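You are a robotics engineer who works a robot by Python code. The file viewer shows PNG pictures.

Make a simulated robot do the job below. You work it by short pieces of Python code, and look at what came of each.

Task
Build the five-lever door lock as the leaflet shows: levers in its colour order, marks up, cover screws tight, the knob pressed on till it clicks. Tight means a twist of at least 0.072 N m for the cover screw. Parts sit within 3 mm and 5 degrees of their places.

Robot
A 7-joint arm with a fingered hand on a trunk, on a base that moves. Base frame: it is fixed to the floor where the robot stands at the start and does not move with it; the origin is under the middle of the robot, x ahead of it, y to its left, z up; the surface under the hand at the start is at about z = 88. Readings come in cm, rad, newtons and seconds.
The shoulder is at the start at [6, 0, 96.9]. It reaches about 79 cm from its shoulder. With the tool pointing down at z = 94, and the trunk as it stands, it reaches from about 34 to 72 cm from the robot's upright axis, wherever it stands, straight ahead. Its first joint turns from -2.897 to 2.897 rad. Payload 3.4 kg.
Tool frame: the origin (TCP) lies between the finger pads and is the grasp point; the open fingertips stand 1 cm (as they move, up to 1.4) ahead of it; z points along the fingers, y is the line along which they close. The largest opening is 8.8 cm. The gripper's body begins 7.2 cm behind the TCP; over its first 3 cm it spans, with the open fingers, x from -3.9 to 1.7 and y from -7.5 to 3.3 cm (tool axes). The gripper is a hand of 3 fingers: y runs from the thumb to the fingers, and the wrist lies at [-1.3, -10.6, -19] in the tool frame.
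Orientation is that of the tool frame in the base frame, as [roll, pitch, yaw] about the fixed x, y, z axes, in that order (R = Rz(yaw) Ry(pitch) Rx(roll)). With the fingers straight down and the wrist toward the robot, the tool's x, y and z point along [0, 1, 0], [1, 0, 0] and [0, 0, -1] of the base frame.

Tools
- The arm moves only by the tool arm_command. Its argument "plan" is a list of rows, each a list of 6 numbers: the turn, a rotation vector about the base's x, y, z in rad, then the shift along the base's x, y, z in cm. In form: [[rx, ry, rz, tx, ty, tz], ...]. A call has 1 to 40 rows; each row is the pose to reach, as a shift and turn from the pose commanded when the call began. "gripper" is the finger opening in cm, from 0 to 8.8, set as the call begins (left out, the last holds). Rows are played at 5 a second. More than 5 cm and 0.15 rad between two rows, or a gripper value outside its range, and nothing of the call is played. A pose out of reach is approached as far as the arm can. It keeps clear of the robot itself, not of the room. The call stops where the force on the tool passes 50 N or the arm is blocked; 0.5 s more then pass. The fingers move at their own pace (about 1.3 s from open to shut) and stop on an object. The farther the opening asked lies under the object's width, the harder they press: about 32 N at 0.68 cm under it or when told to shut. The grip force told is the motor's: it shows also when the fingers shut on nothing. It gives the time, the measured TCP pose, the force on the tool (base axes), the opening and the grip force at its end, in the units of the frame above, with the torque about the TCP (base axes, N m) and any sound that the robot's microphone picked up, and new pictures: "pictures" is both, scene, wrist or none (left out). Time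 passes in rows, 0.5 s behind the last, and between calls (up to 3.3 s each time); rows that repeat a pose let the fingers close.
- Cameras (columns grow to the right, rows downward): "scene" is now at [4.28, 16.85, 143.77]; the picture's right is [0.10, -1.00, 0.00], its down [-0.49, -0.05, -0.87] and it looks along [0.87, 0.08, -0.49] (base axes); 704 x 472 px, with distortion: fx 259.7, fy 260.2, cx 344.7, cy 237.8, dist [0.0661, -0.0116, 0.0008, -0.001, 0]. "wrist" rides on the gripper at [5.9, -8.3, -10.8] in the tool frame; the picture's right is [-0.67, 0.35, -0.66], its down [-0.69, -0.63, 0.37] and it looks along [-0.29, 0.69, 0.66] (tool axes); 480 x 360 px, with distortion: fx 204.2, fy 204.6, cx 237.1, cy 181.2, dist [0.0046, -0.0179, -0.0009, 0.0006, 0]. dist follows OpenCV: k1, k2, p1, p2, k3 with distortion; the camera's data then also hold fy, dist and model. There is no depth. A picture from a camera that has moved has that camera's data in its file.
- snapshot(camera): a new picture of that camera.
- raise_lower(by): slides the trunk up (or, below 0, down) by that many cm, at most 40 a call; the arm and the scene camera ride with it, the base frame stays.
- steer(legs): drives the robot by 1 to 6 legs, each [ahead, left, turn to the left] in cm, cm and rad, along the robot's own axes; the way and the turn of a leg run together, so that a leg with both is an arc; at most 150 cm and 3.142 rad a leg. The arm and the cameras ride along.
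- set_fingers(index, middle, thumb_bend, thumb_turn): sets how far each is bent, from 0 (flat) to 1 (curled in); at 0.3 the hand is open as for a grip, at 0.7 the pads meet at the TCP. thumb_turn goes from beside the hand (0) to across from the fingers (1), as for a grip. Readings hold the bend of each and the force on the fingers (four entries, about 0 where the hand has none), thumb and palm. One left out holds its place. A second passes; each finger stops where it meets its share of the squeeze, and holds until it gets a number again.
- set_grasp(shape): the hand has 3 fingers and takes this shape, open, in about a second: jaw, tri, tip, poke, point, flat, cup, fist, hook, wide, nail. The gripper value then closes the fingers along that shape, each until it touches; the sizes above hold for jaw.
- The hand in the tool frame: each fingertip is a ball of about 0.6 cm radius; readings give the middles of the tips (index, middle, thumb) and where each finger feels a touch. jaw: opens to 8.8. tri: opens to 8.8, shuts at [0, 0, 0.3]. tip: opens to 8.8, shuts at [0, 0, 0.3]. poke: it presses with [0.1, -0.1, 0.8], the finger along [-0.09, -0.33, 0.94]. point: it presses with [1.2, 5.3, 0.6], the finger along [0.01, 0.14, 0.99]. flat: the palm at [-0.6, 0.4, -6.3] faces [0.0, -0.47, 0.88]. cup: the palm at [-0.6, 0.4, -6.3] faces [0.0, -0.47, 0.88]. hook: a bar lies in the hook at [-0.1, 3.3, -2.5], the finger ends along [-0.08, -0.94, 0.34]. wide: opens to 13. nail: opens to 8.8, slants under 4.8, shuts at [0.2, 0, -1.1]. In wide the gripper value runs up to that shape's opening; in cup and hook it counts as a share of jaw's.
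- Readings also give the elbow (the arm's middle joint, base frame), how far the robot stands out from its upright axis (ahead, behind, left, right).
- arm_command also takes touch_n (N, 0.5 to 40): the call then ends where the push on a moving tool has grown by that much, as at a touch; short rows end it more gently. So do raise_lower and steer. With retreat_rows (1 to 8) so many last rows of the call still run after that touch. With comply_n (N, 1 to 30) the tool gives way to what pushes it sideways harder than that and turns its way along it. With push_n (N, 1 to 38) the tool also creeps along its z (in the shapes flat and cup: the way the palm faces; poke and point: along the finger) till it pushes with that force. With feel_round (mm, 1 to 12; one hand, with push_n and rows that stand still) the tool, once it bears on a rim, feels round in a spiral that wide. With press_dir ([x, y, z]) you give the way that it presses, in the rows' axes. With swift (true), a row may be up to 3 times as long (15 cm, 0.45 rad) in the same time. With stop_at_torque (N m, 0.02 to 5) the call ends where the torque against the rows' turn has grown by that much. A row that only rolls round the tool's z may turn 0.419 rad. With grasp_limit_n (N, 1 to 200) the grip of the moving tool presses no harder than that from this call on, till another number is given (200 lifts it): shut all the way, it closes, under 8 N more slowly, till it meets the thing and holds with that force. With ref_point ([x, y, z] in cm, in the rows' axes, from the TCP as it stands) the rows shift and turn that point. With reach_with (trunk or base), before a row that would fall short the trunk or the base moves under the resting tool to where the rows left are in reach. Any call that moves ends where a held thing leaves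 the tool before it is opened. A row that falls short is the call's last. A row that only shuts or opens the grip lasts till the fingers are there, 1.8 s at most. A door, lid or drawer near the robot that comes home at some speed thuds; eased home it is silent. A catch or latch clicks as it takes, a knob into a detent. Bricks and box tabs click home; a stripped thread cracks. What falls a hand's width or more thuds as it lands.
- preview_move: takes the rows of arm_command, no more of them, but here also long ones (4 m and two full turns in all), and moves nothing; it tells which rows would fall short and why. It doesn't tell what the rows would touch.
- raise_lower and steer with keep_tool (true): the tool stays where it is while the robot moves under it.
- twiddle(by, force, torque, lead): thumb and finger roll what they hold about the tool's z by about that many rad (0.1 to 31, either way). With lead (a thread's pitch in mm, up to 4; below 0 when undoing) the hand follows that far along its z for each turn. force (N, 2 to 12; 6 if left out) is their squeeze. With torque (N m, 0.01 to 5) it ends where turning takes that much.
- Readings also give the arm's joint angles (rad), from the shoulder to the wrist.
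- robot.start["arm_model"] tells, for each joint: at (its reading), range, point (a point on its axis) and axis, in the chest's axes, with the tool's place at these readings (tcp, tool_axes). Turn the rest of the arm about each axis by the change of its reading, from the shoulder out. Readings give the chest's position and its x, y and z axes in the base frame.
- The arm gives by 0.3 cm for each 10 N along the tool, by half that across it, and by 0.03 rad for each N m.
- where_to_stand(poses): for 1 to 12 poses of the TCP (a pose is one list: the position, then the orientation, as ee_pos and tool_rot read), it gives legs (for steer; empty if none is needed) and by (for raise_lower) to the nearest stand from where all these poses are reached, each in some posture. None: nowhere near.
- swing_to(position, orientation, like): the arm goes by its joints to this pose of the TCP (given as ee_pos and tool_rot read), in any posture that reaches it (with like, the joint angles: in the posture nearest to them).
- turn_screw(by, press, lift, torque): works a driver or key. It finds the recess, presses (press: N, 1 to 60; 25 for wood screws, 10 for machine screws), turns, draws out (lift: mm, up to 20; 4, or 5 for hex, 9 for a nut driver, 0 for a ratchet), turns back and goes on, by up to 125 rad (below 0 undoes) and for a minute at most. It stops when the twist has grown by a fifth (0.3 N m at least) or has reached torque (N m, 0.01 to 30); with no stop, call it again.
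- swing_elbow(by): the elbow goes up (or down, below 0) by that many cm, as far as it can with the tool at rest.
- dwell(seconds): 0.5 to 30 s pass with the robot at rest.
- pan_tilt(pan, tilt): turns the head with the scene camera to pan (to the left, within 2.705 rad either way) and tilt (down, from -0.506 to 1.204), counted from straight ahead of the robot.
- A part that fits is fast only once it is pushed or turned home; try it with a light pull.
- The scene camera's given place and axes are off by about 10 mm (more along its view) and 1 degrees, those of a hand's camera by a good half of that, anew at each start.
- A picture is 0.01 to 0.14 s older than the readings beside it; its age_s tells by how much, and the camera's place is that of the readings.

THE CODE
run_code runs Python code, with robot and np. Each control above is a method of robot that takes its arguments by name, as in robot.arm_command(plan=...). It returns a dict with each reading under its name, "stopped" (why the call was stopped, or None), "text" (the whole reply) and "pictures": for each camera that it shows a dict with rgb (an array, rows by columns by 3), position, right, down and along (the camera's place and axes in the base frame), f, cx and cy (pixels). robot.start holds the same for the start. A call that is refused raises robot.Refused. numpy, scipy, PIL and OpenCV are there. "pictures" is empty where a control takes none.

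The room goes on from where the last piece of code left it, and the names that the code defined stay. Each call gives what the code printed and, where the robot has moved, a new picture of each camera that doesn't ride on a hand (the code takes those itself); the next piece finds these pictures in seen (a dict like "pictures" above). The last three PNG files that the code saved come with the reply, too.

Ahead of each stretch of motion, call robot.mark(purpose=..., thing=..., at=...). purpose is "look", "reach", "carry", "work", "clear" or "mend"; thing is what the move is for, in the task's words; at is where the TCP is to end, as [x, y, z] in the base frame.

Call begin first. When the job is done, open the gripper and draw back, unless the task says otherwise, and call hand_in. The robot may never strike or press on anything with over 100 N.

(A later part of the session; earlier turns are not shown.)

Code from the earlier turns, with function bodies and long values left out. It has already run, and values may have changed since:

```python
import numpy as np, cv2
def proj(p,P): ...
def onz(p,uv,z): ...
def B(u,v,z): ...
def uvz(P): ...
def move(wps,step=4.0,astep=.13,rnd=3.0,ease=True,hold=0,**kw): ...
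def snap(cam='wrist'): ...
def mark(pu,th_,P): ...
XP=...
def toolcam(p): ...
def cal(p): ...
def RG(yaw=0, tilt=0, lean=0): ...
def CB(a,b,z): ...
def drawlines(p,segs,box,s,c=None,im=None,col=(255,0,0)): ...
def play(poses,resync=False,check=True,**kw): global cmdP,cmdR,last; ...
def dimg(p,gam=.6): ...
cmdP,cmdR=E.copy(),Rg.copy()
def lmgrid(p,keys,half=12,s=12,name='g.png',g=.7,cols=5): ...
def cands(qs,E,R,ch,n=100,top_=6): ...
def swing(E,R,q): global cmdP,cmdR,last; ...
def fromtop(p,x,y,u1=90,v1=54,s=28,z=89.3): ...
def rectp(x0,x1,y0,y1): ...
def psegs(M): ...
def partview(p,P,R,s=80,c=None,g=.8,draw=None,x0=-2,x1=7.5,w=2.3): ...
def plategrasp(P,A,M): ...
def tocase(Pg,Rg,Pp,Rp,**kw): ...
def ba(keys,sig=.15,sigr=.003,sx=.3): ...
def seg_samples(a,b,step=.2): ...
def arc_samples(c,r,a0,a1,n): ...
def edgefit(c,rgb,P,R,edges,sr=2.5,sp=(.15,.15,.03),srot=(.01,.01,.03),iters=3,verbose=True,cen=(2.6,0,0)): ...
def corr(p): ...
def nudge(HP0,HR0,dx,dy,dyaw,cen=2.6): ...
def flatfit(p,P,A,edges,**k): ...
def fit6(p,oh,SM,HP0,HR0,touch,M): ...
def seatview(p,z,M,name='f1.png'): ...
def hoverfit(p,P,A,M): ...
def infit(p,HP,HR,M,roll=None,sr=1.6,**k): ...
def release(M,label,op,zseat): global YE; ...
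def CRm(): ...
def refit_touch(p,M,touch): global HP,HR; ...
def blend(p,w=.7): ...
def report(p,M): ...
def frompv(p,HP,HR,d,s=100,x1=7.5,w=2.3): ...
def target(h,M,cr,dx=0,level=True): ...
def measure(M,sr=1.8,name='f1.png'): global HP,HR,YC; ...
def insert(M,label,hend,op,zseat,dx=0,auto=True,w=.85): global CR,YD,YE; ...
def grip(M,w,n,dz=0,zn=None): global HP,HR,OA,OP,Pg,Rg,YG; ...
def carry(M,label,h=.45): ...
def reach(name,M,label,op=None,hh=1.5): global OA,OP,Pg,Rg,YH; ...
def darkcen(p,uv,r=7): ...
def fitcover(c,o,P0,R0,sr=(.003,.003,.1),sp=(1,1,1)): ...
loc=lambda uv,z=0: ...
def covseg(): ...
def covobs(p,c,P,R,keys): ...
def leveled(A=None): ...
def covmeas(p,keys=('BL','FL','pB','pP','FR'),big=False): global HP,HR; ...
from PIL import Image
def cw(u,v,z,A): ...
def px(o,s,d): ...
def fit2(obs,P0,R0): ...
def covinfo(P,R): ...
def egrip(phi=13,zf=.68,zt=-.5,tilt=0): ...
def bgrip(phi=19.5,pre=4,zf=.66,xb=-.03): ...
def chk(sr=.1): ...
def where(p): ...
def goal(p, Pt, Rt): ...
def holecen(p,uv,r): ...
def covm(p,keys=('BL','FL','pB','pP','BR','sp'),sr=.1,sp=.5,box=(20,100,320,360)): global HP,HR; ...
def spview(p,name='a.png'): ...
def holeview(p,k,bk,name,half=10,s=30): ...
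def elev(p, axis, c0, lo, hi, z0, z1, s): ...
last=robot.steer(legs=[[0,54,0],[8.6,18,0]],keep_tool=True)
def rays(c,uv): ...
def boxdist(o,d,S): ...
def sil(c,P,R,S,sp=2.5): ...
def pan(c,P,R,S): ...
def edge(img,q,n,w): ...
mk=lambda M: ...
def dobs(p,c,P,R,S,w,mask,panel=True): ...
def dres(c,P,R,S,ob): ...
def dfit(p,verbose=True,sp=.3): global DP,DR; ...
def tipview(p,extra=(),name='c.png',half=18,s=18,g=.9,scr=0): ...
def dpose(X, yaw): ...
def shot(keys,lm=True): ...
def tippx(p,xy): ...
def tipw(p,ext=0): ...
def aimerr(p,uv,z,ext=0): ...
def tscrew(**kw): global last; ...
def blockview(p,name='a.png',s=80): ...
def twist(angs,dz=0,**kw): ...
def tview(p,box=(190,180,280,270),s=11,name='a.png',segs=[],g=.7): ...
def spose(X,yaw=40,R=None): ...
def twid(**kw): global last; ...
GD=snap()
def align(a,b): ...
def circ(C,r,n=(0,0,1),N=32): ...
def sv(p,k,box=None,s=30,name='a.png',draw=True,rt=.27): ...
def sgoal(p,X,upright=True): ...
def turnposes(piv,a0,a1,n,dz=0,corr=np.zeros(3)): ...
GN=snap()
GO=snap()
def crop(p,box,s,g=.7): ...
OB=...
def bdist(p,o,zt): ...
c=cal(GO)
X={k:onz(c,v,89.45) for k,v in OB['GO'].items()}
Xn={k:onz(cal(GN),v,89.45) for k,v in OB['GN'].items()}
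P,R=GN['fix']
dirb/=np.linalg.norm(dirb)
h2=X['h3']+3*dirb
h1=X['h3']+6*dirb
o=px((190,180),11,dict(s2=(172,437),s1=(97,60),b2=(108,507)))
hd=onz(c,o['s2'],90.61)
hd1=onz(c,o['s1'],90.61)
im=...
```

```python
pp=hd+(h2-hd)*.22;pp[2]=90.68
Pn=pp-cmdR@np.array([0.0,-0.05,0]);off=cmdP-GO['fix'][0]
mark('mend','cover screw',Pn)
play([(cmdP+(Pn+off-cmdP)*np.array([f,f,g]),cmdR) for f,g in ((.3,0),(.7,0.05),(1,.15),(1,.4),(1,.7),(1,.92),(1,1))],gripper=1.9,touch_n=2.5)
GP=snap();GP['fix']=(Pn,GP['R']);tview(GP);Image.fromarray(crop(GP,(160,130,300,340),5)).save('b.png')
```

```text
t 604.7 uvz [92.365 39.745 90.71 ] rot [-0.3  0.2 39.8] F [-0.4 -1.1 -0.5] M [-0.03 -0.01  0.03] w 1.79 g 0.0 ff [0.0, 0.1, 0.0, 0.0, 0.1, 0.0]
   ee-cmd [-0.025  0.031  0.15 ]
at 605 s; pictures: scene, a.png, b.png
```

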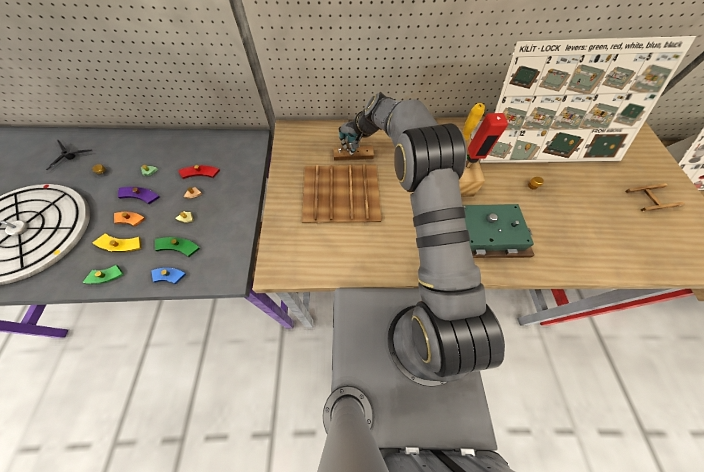

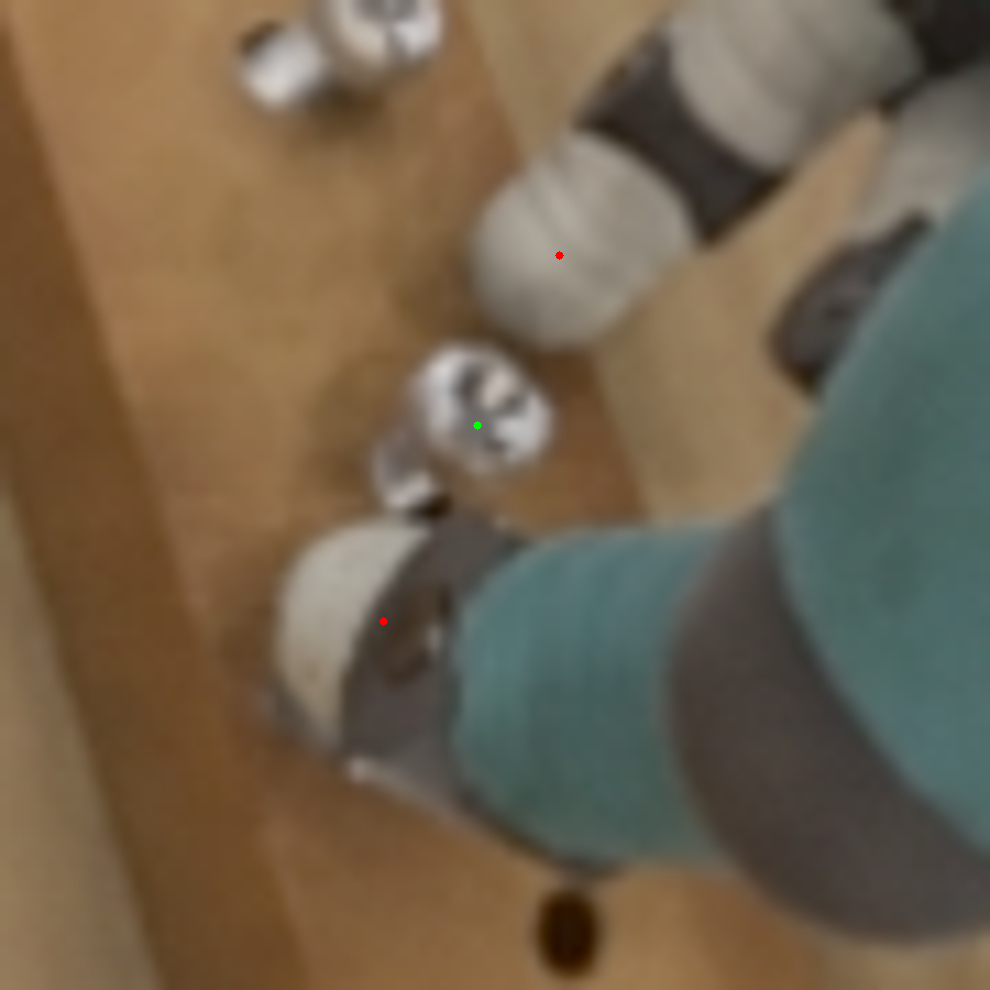

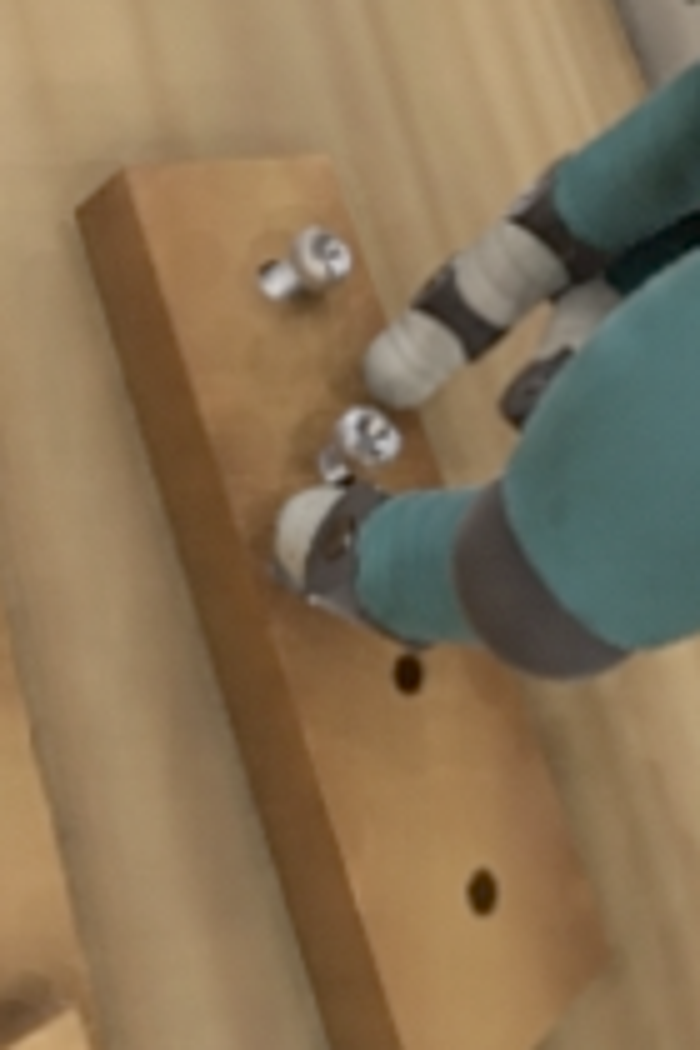

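```python
ob=px((160,130),5,dict(h4=(482,892),h3=(408,674),cA=(127,166),cB=(331,156),cC=(613,960)))
d,h=bdist(GP,ob,90.7);zt=90.7+h*(49.25/d[1:].sum()-1);print(d,zt)
GP['fix']=(np.r_[Pn[:2],zt],GP['R']);P,R=GP['fix'];c=cal(GP)
o=px((190,180),11,dict(h=(487,405),b=(410,478)))
th=R.T@(onz(c,o['h'],90.61)-P);tb=R.T@(onz(c,o['b'],89.45)-P);print(th,tb,th+(tb-th)*(0.35-th[2])/(tb[2]-th[2]))
```

```text
[ 3.023 11.251 11.265 13.723 13.136] 90.67028027084564
[ 0.132 -0.084  0.06 ] [-0.191 -0.075  1.221] [ 0.052 -0.082  0.35 ]
at 605 s; pictures: none, as the robot has not moved
```

```python
play([(cmdP+cmdR@np.array([.05,0,0]),cmdR)]*3,gripper=0.0,grasp_limit_n=5)
print(last['fingertips'])
if last.get('touch') and last['touch'][0] and last['touch'][2] and not last['stopped']:
    mark('carry','cover screw',CB(5.10,-6.88,95))
    sh=cmdR@np.array([-.25,0,0]);P0=cmdP.copy()
    play([(P0+sh*f+np.array([0,0,z]),cmdR) for f,z in ((.4,.1),(.8,.3),(1,.8),(1,1.5),(1,2.1),(1,2.4))])
GQ=snap();GQ['fix']=((GQ['ee']+cmdP)/2,cmdR);tview(GQ);print(GQ['tips'],last.get('touch'))
```

```text
t 606.3 uvz [92.416 39.807 90.68 ] rot [-0.3  0.1 39.8] F [0.3 0.2 0.6] M [-0.02  0.   -0.02] w 0.23 g 3.3 ff [1.8, 0.1, 0.0, 0.1, 1.6, 0.0]
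   > mean force: [-0.15, -0.25, 0.21]
   > touch: [[0.04, 0.19, 0.01], -, [-0.14, -0.3, 0.0]]
   ee-cmd [0.059 0.054 0.12 ]
[[0.07, 0.48, 0.28], [-0.76, -0.28, -4.54], [0.04, -0.83, 0.19]]
t 607.8 uvz [92.489 39.469 93.1  ] rot [-0.3  0.1 39.7] F [ 0.4 -0.1 -0.3] M [ 0.04 -0.03  0.  ] w 0.13 g 2.9 ff [2.3, 0.0, 0.0, 0.1, 2.3, 0.0]
   > touch: [[-0.01, 0.15, 0.02], -, [-0.15, -0.35, -0.05]]
   ee-cmd [-0.028 -0.091  0.139]
[[ 0.26  0.47  0.26]
 [-0.76 -0.28 -4.54]
 [ 0.01 -0.77  0.16]] [[-0.01, 0.15, 0.02], None, [-0.15, -0.35, -0.05]]
at 608 s; pictures: scene, a.png
```

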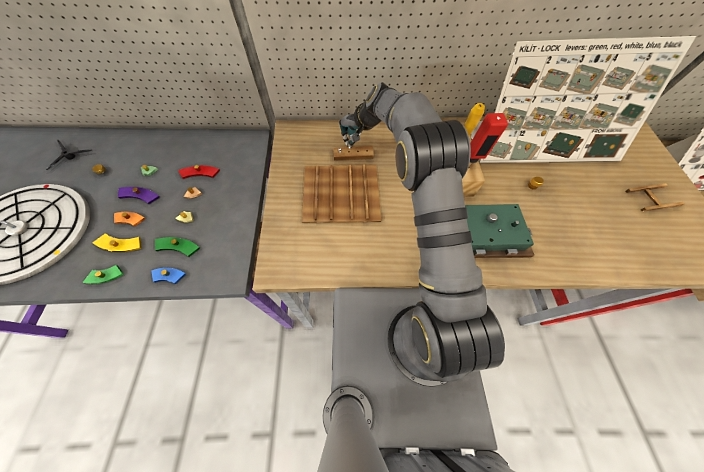

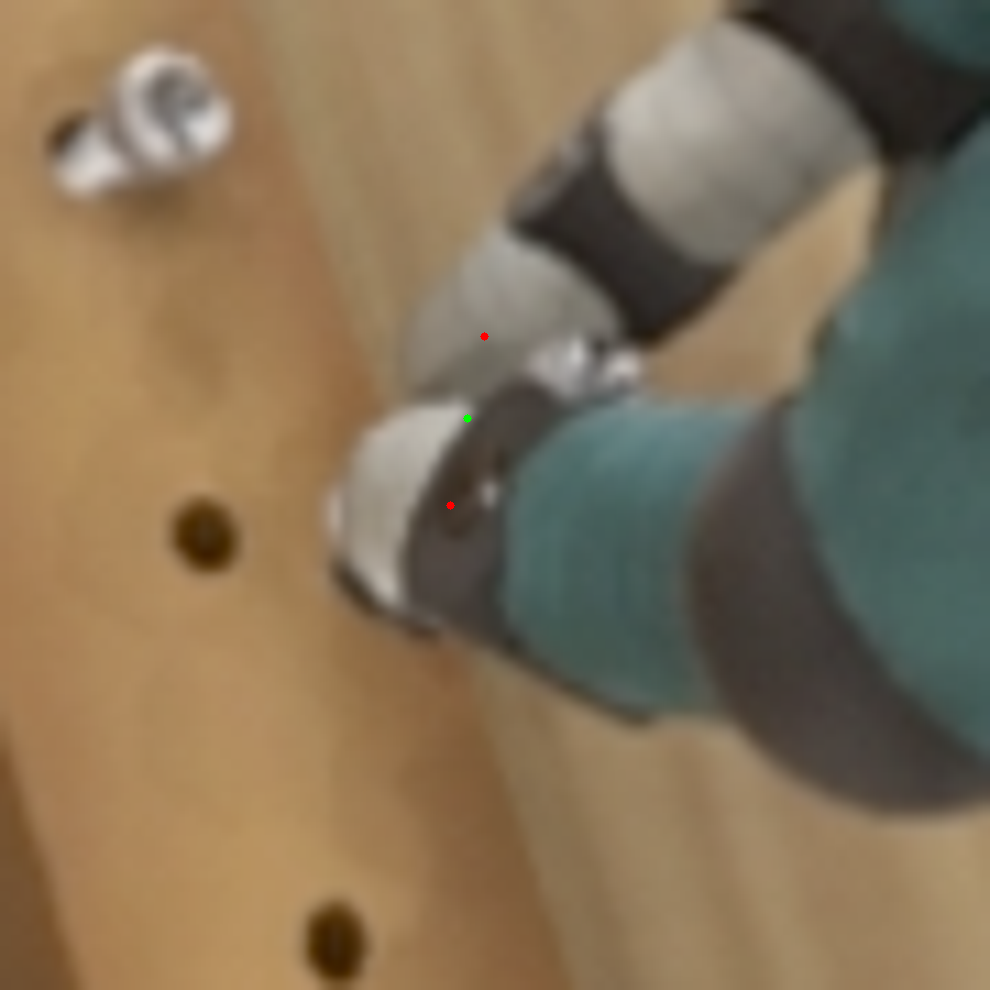

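```python
tc=toolcam(GQ);box=(210,200,256,242);s=24
im=drawlines(dimg(GQ,.7),[],box,s)
for t,col in (((-0.15,-0.25,1.9),(255,0,0)),):
    im=drawlines(GQ,circ(np.array(t),.27),box,s,c=tc,im=im,col=col)
Image.fromarray(im).save('a.png');Image.fromarray(crop(GQ,box,s)).save('b.png')
S=snap('scene');q=proj(cal(S),cmdP);print(q)
Image.fromarray(drawlines(dimg(S,.8),[],(int(q[0])-20,int(q[1])-20,int(q[0])+20,int(q[1])+20),20)).save('c.png')
```

```text
[347.464 143.314]
at 608 s; pictures: a.png, b.png, c.png
```

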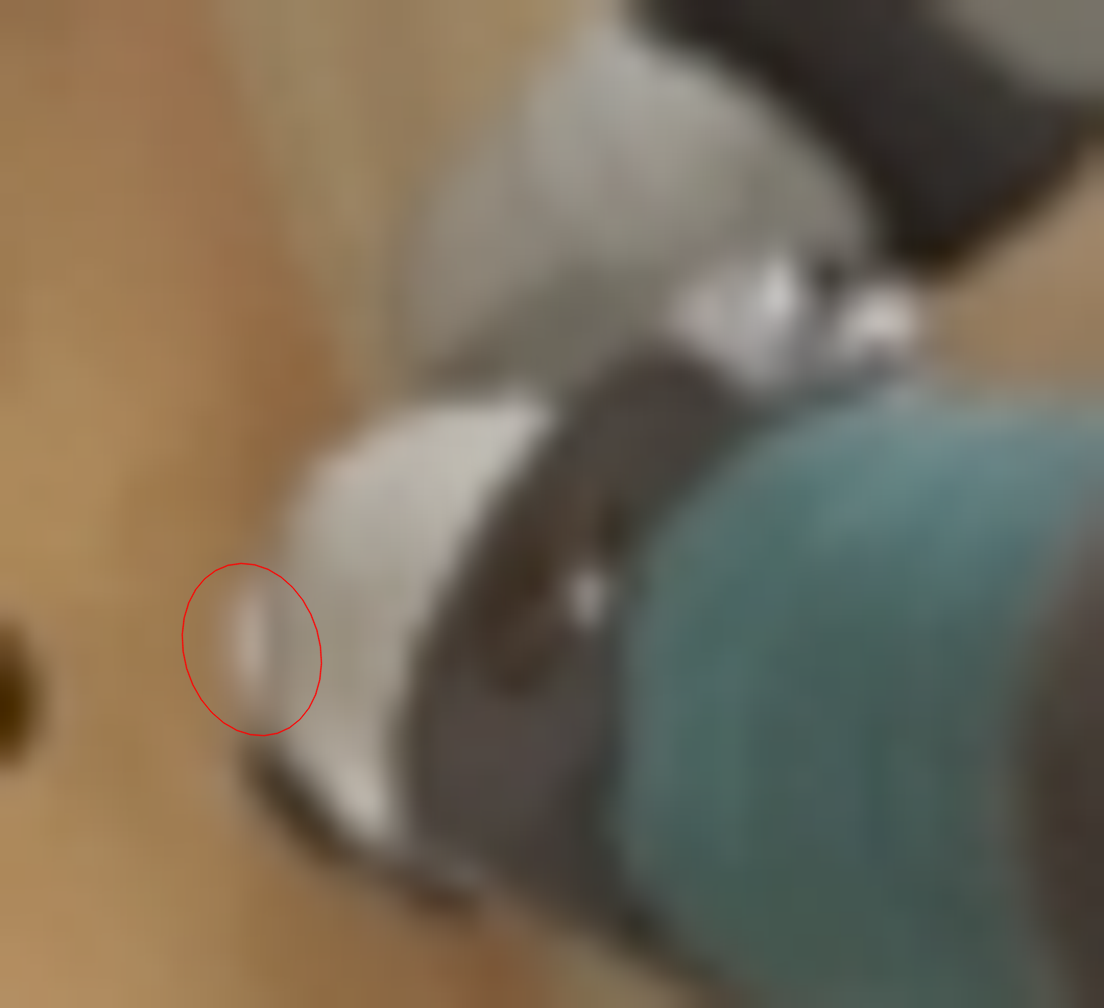

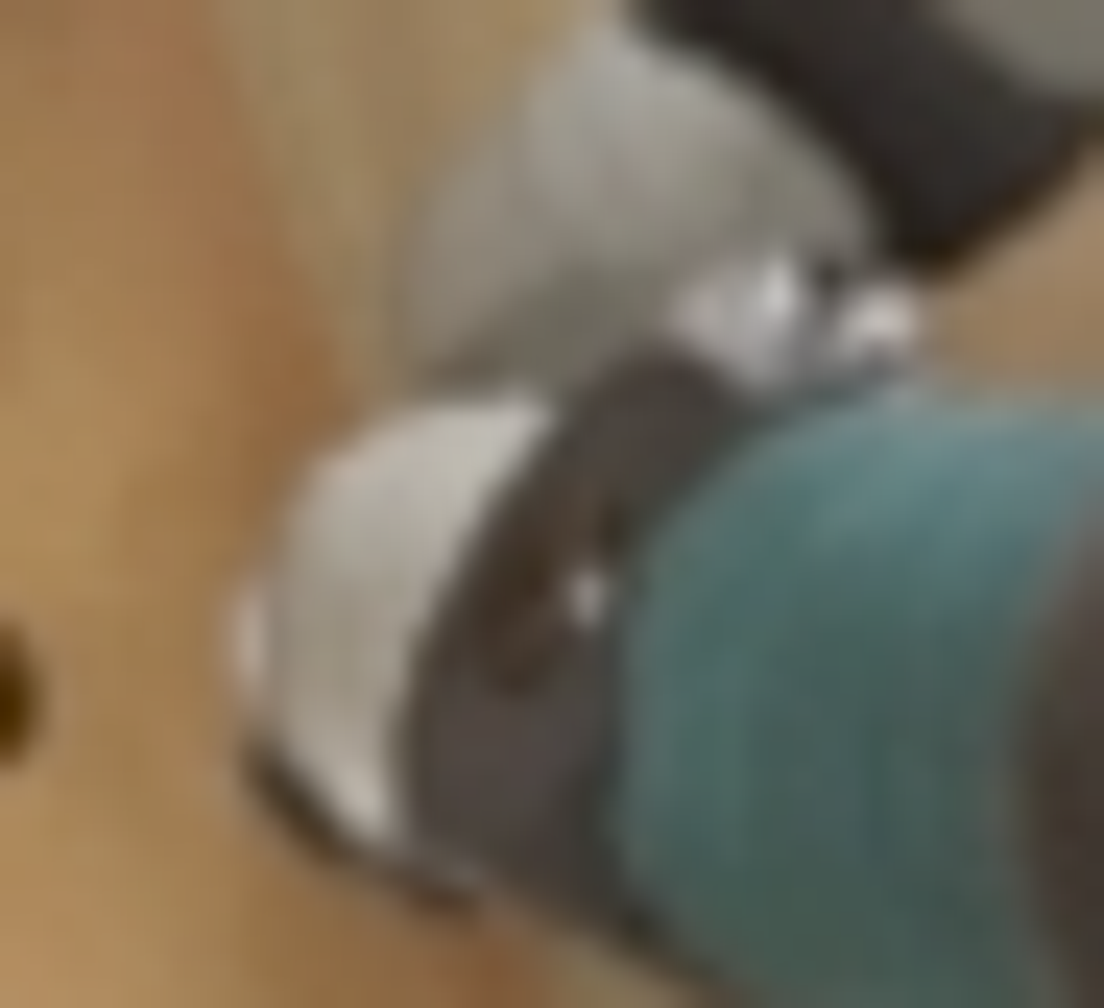

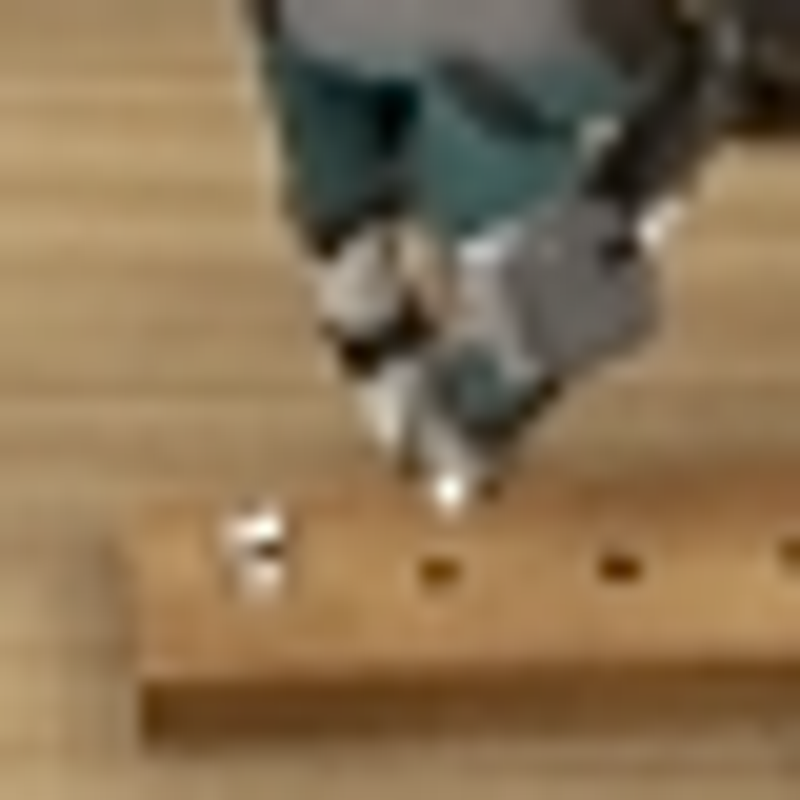

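```python
tp=px((210,200),24,dict(t=(297,648),h=(828,338)));R=GQ['R']
hole=onz(tc,px((190,180),11,dict(h=(205,535)))['h'],3.62);print('hole',hole)
for z in (1.8,1.9,2.0):
    t=onz(tc,tp['t'],z);print(t,uvz(R@(t-hole)))
for z in (-.75,-.65): print(onz(tc,tp['h'],z))
print(uvz(R@np.array([1,0,0])))
```

```text
hole [-0.077 -0.     3.62 ]
[-0.241 -0.205  1.8  ] [-0.053 -0.247  1.821]
[-0.289 -0.14   1.9  ] [ 0.028 -0.243  1.721]
[-0.337 -0.074  2.   ] [ 0.109 -0.238  1.621]
[-0.053  0.047 -0.75 ]
[-0.112  0.132 -0.65 ]
[-0.639  0.77  -0.004]
at 608 s; pictures: none, as the robot has not moved
```

```python
ST=np.array([-0.26,-0.14,1.88]);SH=np.array([-0.06,0.02,-0.72])
RS=align(RG(40)@(ST-SH),np.array([0,0,-1.]))@RG(40)
T=spose(XP['kBR']+np.array([0,0,1.3]),R=RS)
move([(B(90,36,98),RG(40)),(B(70.5,11,99.5),RS),(T[0]+np.array([0,0,2.8])+B(0,1.5,0),RS),T],step=3.6,hold=1)
GR=snap();GR['fix']=((GR['ee']+cmdP)/2,GR['R']);sv(GR,'kBR',box=(196,208,232,243));lmgrid(GR,['kFR','post','pinP','kbt','tabR'],half=16,s=10,cols=3,name='b.png')
Image.fromarray(cv2.resize(dimg(GR,.7)['rgb'],None,fx=2.5,fy=2.5,interpolation=cv2.INTER_CUBIC)).save('c.png');print(GR['tips'])
```

```text
t 609.5 uvz [84.451 28.955 98.73 ] rot [ 1.4 -0.7 40. ] F [ 0.2  0.5 -0.6] M [ 0.02 -0.01  0.  ] w 0.04 g 5.3 ff [0.0, 0.1, 0.0, 0.1, 0.0, 0.0]
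   > heard: thud
   > stopped in row 7: the held thing left the tool
   ee-cmd [0. 0. 0.]
box (196, 208, 232, 243) tip [788.078 561.528] hole [-305865.5 -306225.5]
[[ 0.25  0.28  0.26]
 [-0.67 -0.17 -4.79]
 [ 0.01 -0.45  0.2 ]]
at 610 s; pictures: scene, a.png, b.png, c.png
```

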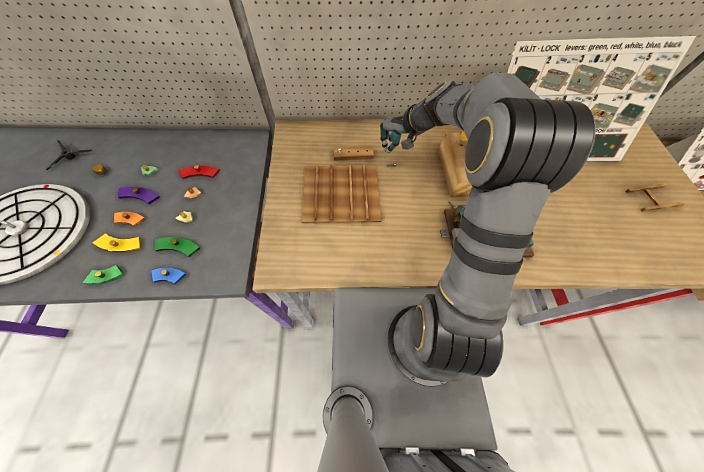

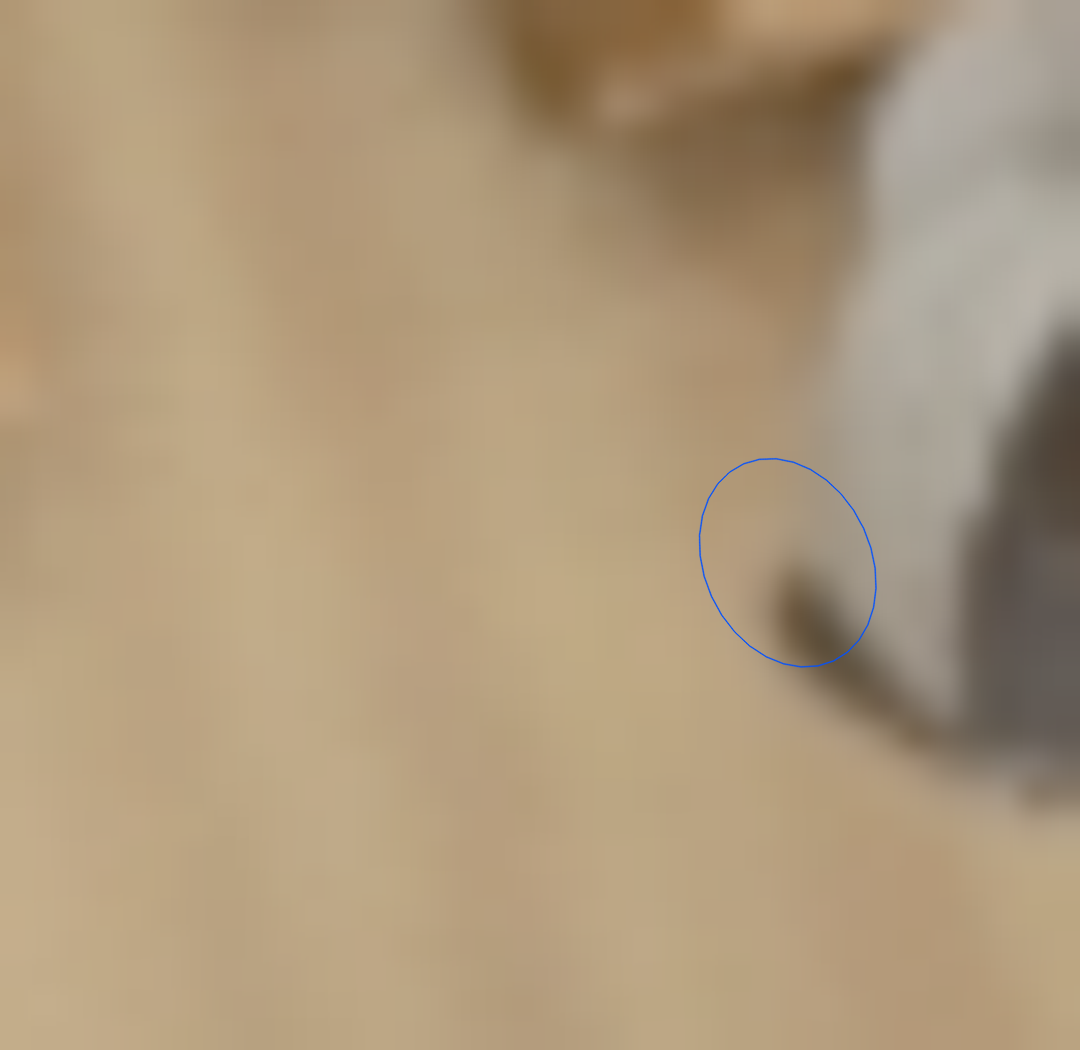

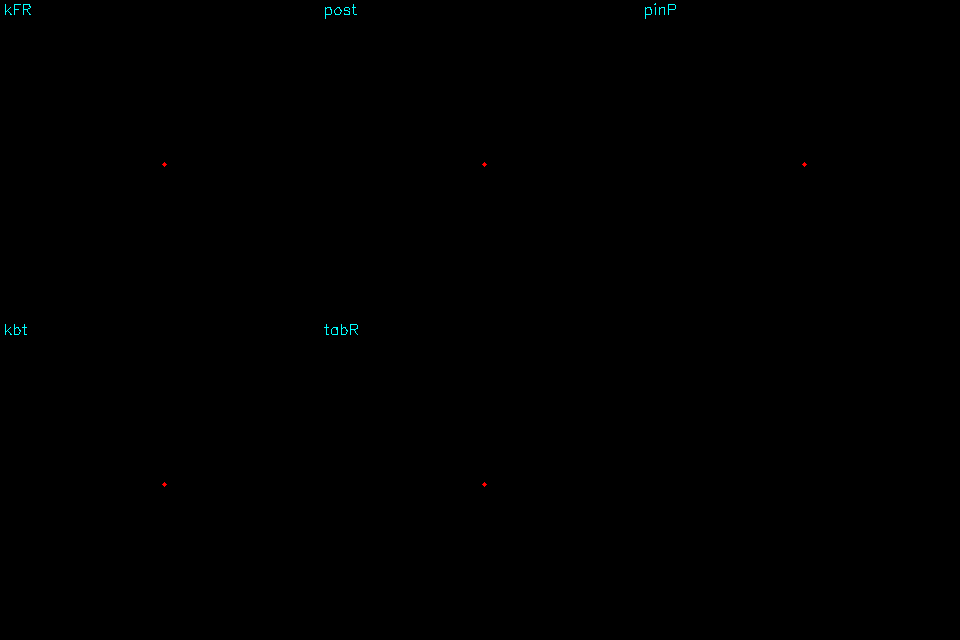

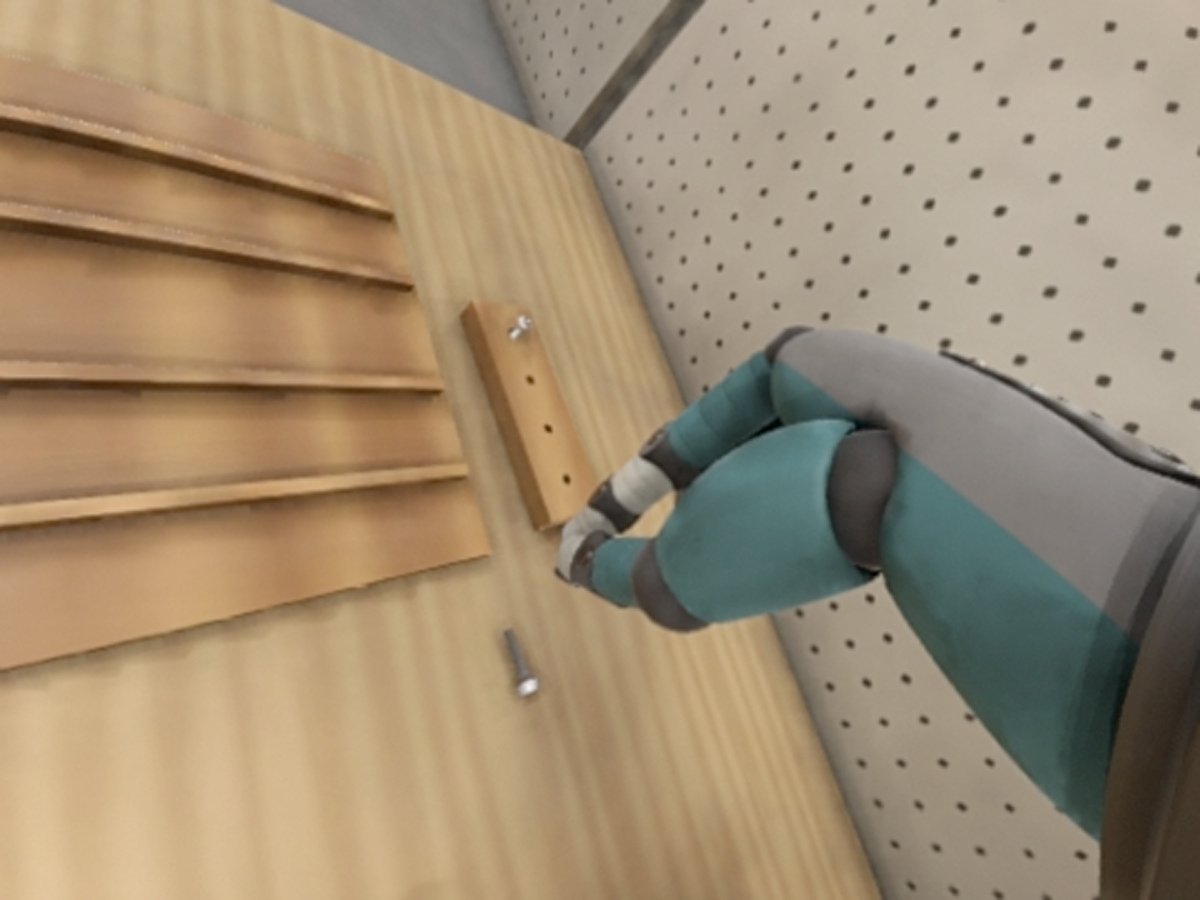

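```python
GR['fix']=(GR['ee'],GR['R']);c=cal(GR)
Image.fromarray(crop(GR,(185,240,235,290),18)).save('c.png')
o=px((0,0),2.5,dict(s1=(524,322),h2=(530,380),h3=(548,428),h4=(567,479)))
print({k:uvz(onz(c,v,90.62 if k=='s1' else 89.45)) for k,v in o.items()},uvz(X['h3']),uvz(X['h4']))
pp=B(92.52,42.41,90.75)
mark('reach','cover screw',pp)
move([(B(91.5,41,95),RG(30)),(pp+np.array([0,0,2.2]),RG(30)),(pp,RG(30))],step=2.8,rnd=1.5,gripper=2.0,grasp_limit_n=4)
GS=snap();GS['fix']=((GS['ee']+cmdP)/2,GS['R']);tview(GS);Image.fromarray(crop(GS,(160,150,310,360),5)).save('b.png')
```

```text
{'s1': array([92.502, 42.65 , 90.62 ]), 'h2': array([92.686, 39.637, 89.45 ]), 'h3': array([92.886, 36.655, 89.45 ]), 'h4': array([93.08 , 33.614, 89.45 ])} [92.748 36.386 89.45 ] [92.919 33.354 89.45 ]
t 612.0 uvz [92.4  42.48 90.56] rot [-0.2 -0.  30.1] F [ 0.4 -0.1 -0.6] M [ 0.04 -0.01 -0.02] w 1.81 g 0.1 ff [0.0, 0.1, 0.2, 0.0, 0.0, 0.0]
   ee-cmd [-0.12  0.07 -0.19]
at 612 s; pictures: scene, c.png, a.png, b.png
```

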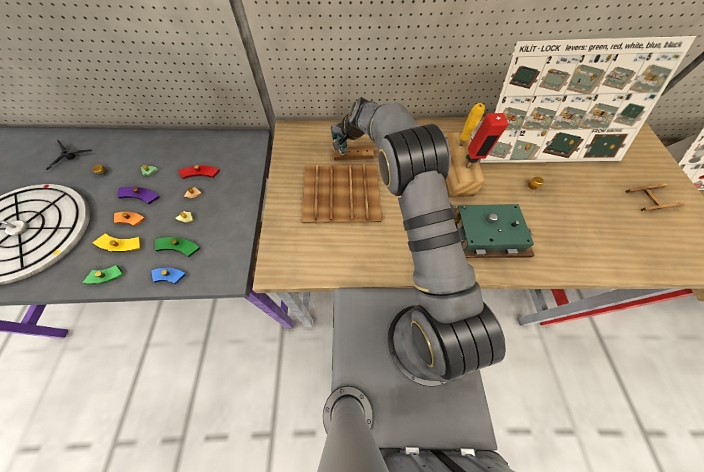

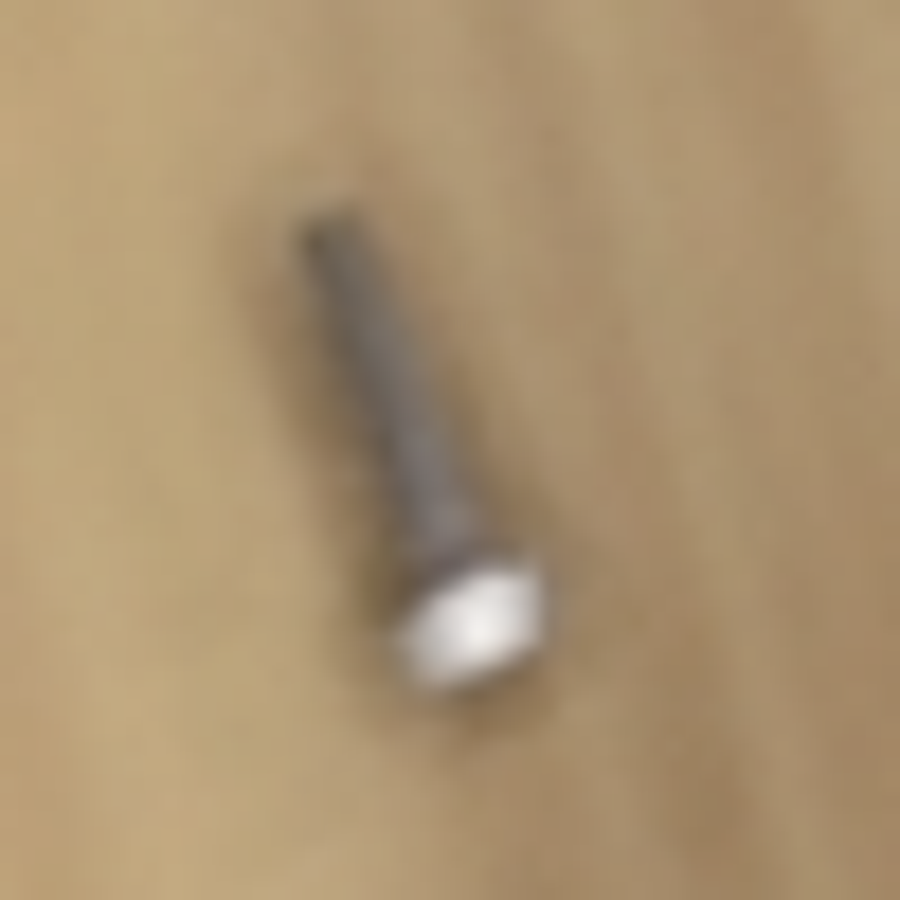

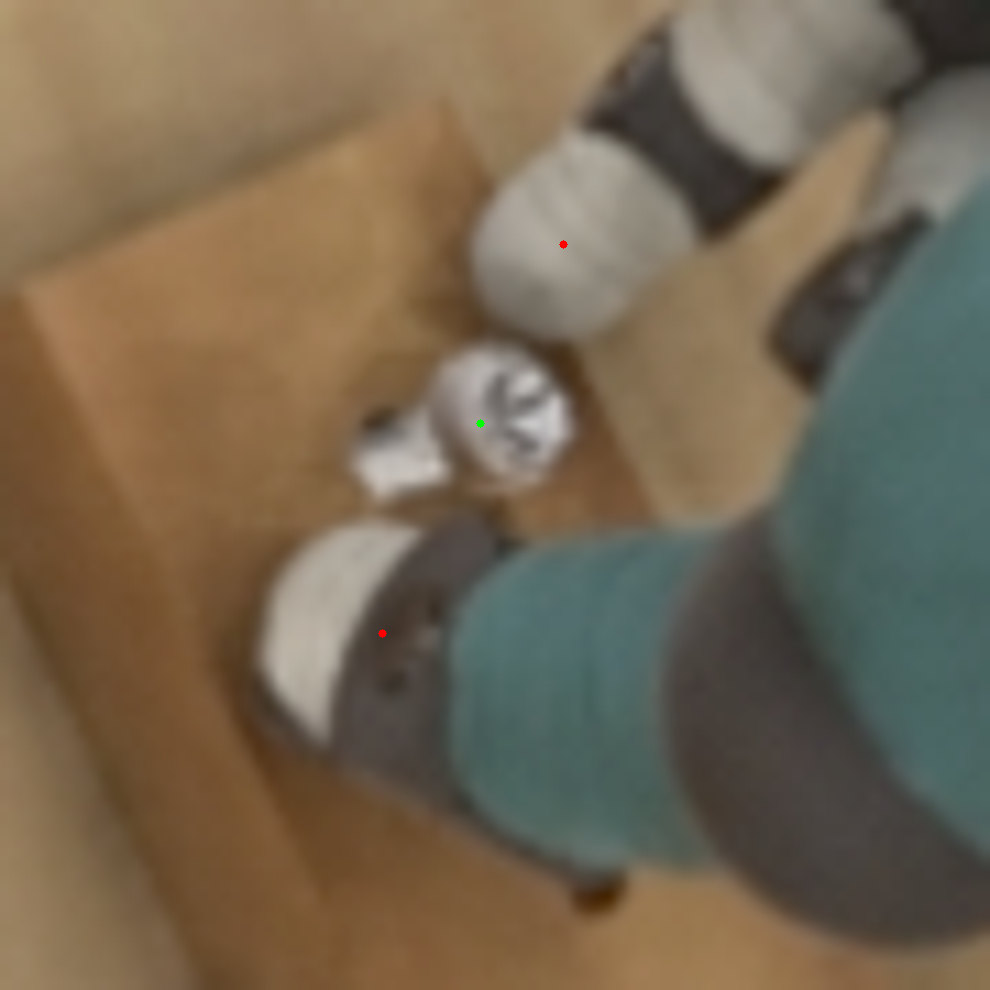

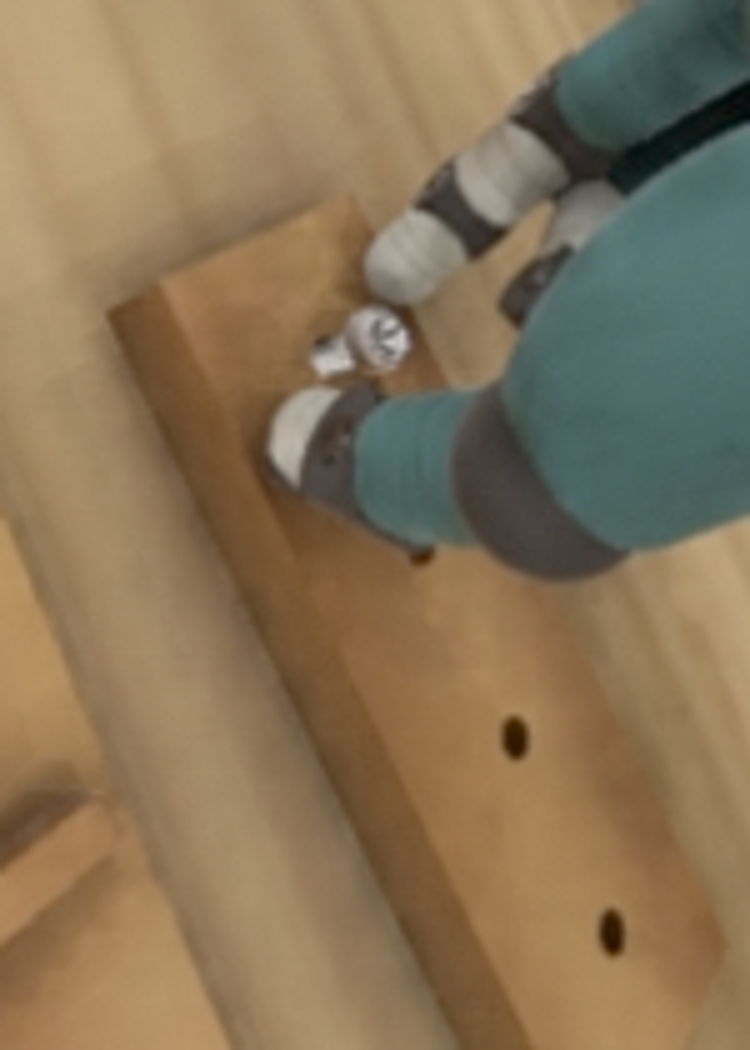

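```python
lo=px((185,240),18,dict(tip=(322,212),head=(487,665)))
L2t,L2h=onz(c,lo['tip'],88.28),onz(c,lo['head'],88.5);print('lying',uvz(L2t),uvz(L2h),np.linalg.norm(L2t-L2h))
ob=px((160,150),5,dict(h4=(612,932),h3=(515,737),cA=(160,281),cB=(356,194),cC=(728,950)))
d,h=bdist(GS,ob,90.7);zt=90.7+h*(49.25/d[1:].sum()-1);print(d,zt)
GS['fix']=(np.r_[GS['ee'][:2],zt],GS['R']);P,R=GS['fix'];c=cal(GS)
o=px((190,180),11,dict(h=(518,410),b=(397,455)))
th=R.T@(onz(c,o['h'],90.62)-P);tb=R.T@(onz(c,o['b'],89.45)-P);print(th,tb,th+(tb-th)*(0.9/1.17),GS['tips'])
```

```text
lying [87.775 27.265 88.28 ] [87.923 24.432 88.5  ] 2.8457396273485522
[ 3.079 11.399 11.37  13.873 13.253] 90.54896723253154
[-0.013 -0.048 -0.071] [ 0.033 -0.093  1.099] [ 0.022 -0.083  0.829] [[-0.03  1.63  0.37]
 [-0.67 -0.36 -4.02]
 [-0.01 -1.68  0.28]]
at 612 s; pictures: none, as the robot has not moved
```

```python
play([(cmdP+np.array([0,0,.08]),cmdR)]*4,gripper=0.0,grasp_limit_n=4)
print(last['fingertips'])
if last.get('touch') and last['touch'][0] and last['touch'][2] and not last['stopped']:
    mark('carry','cover screw',CB(5.10,-6.88,95))
    P0=cmdP.copy()
    play([(P0+np.array([0,0,z]),cmdR) for z in (.3,.9,1.6,2.1,2.3)])
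GT=snap();GT['fix']=((GT['ee']+cmdP)/2,cmdR);tview(GT);print(GT['tips'],last.get('touch'))
Image.fromarray(crop(GT,(205,200,251,242),24)).save('b.png')
```

```text
t 613.7 uvz [92.479 42.294 90.8  ] rot [-0.1  0.  30.1] F [0.5 0.2 0.2] M [-0.02  0.    0.  ] w 0.09 g 4.2 ff [3.9, 0.0, 0.1, 0.0, 3.5, 0.0]
   > mean force: [0.1, 0.15, 0.24]
   > touch: [[0.14, 0.13, 0.16], -, [0.14, -0.5, -0.04]]
   ee-cmd [-0.041 -0.116 -0.03 ]
[[0.19, 0.44, 0.35], [-0.68, -0.28, -4.64], [0.01, -0.94, 0.27]]
t 615.3 uvz [92.416 42.396 93.17 ] rot [-0.1  0.  30.1] F [ 0.3 -0.4  0.3] M [-0.01 -0.02 -0.02] w 0.14 g 4.6 ff [4.1, 0.0, 0.1, 0.0, 4.2, 0.0]
   > touch: [[0.07, 0.14, 0.08], -, [0.1, -0.39, 0.06]]
   ee-cmd [-0.104 -0.014  0.04 ]
[[ 0.19  0.44  0.35]
 [-0.68 -0.28 -4.64]
 [ 0.03 -0.8   0.22]] [[0.07, 0.14, 0.08], None, [0.1, -0.39, 0.06]]
at 615 s; pictures: scene, a.png, b.png
```

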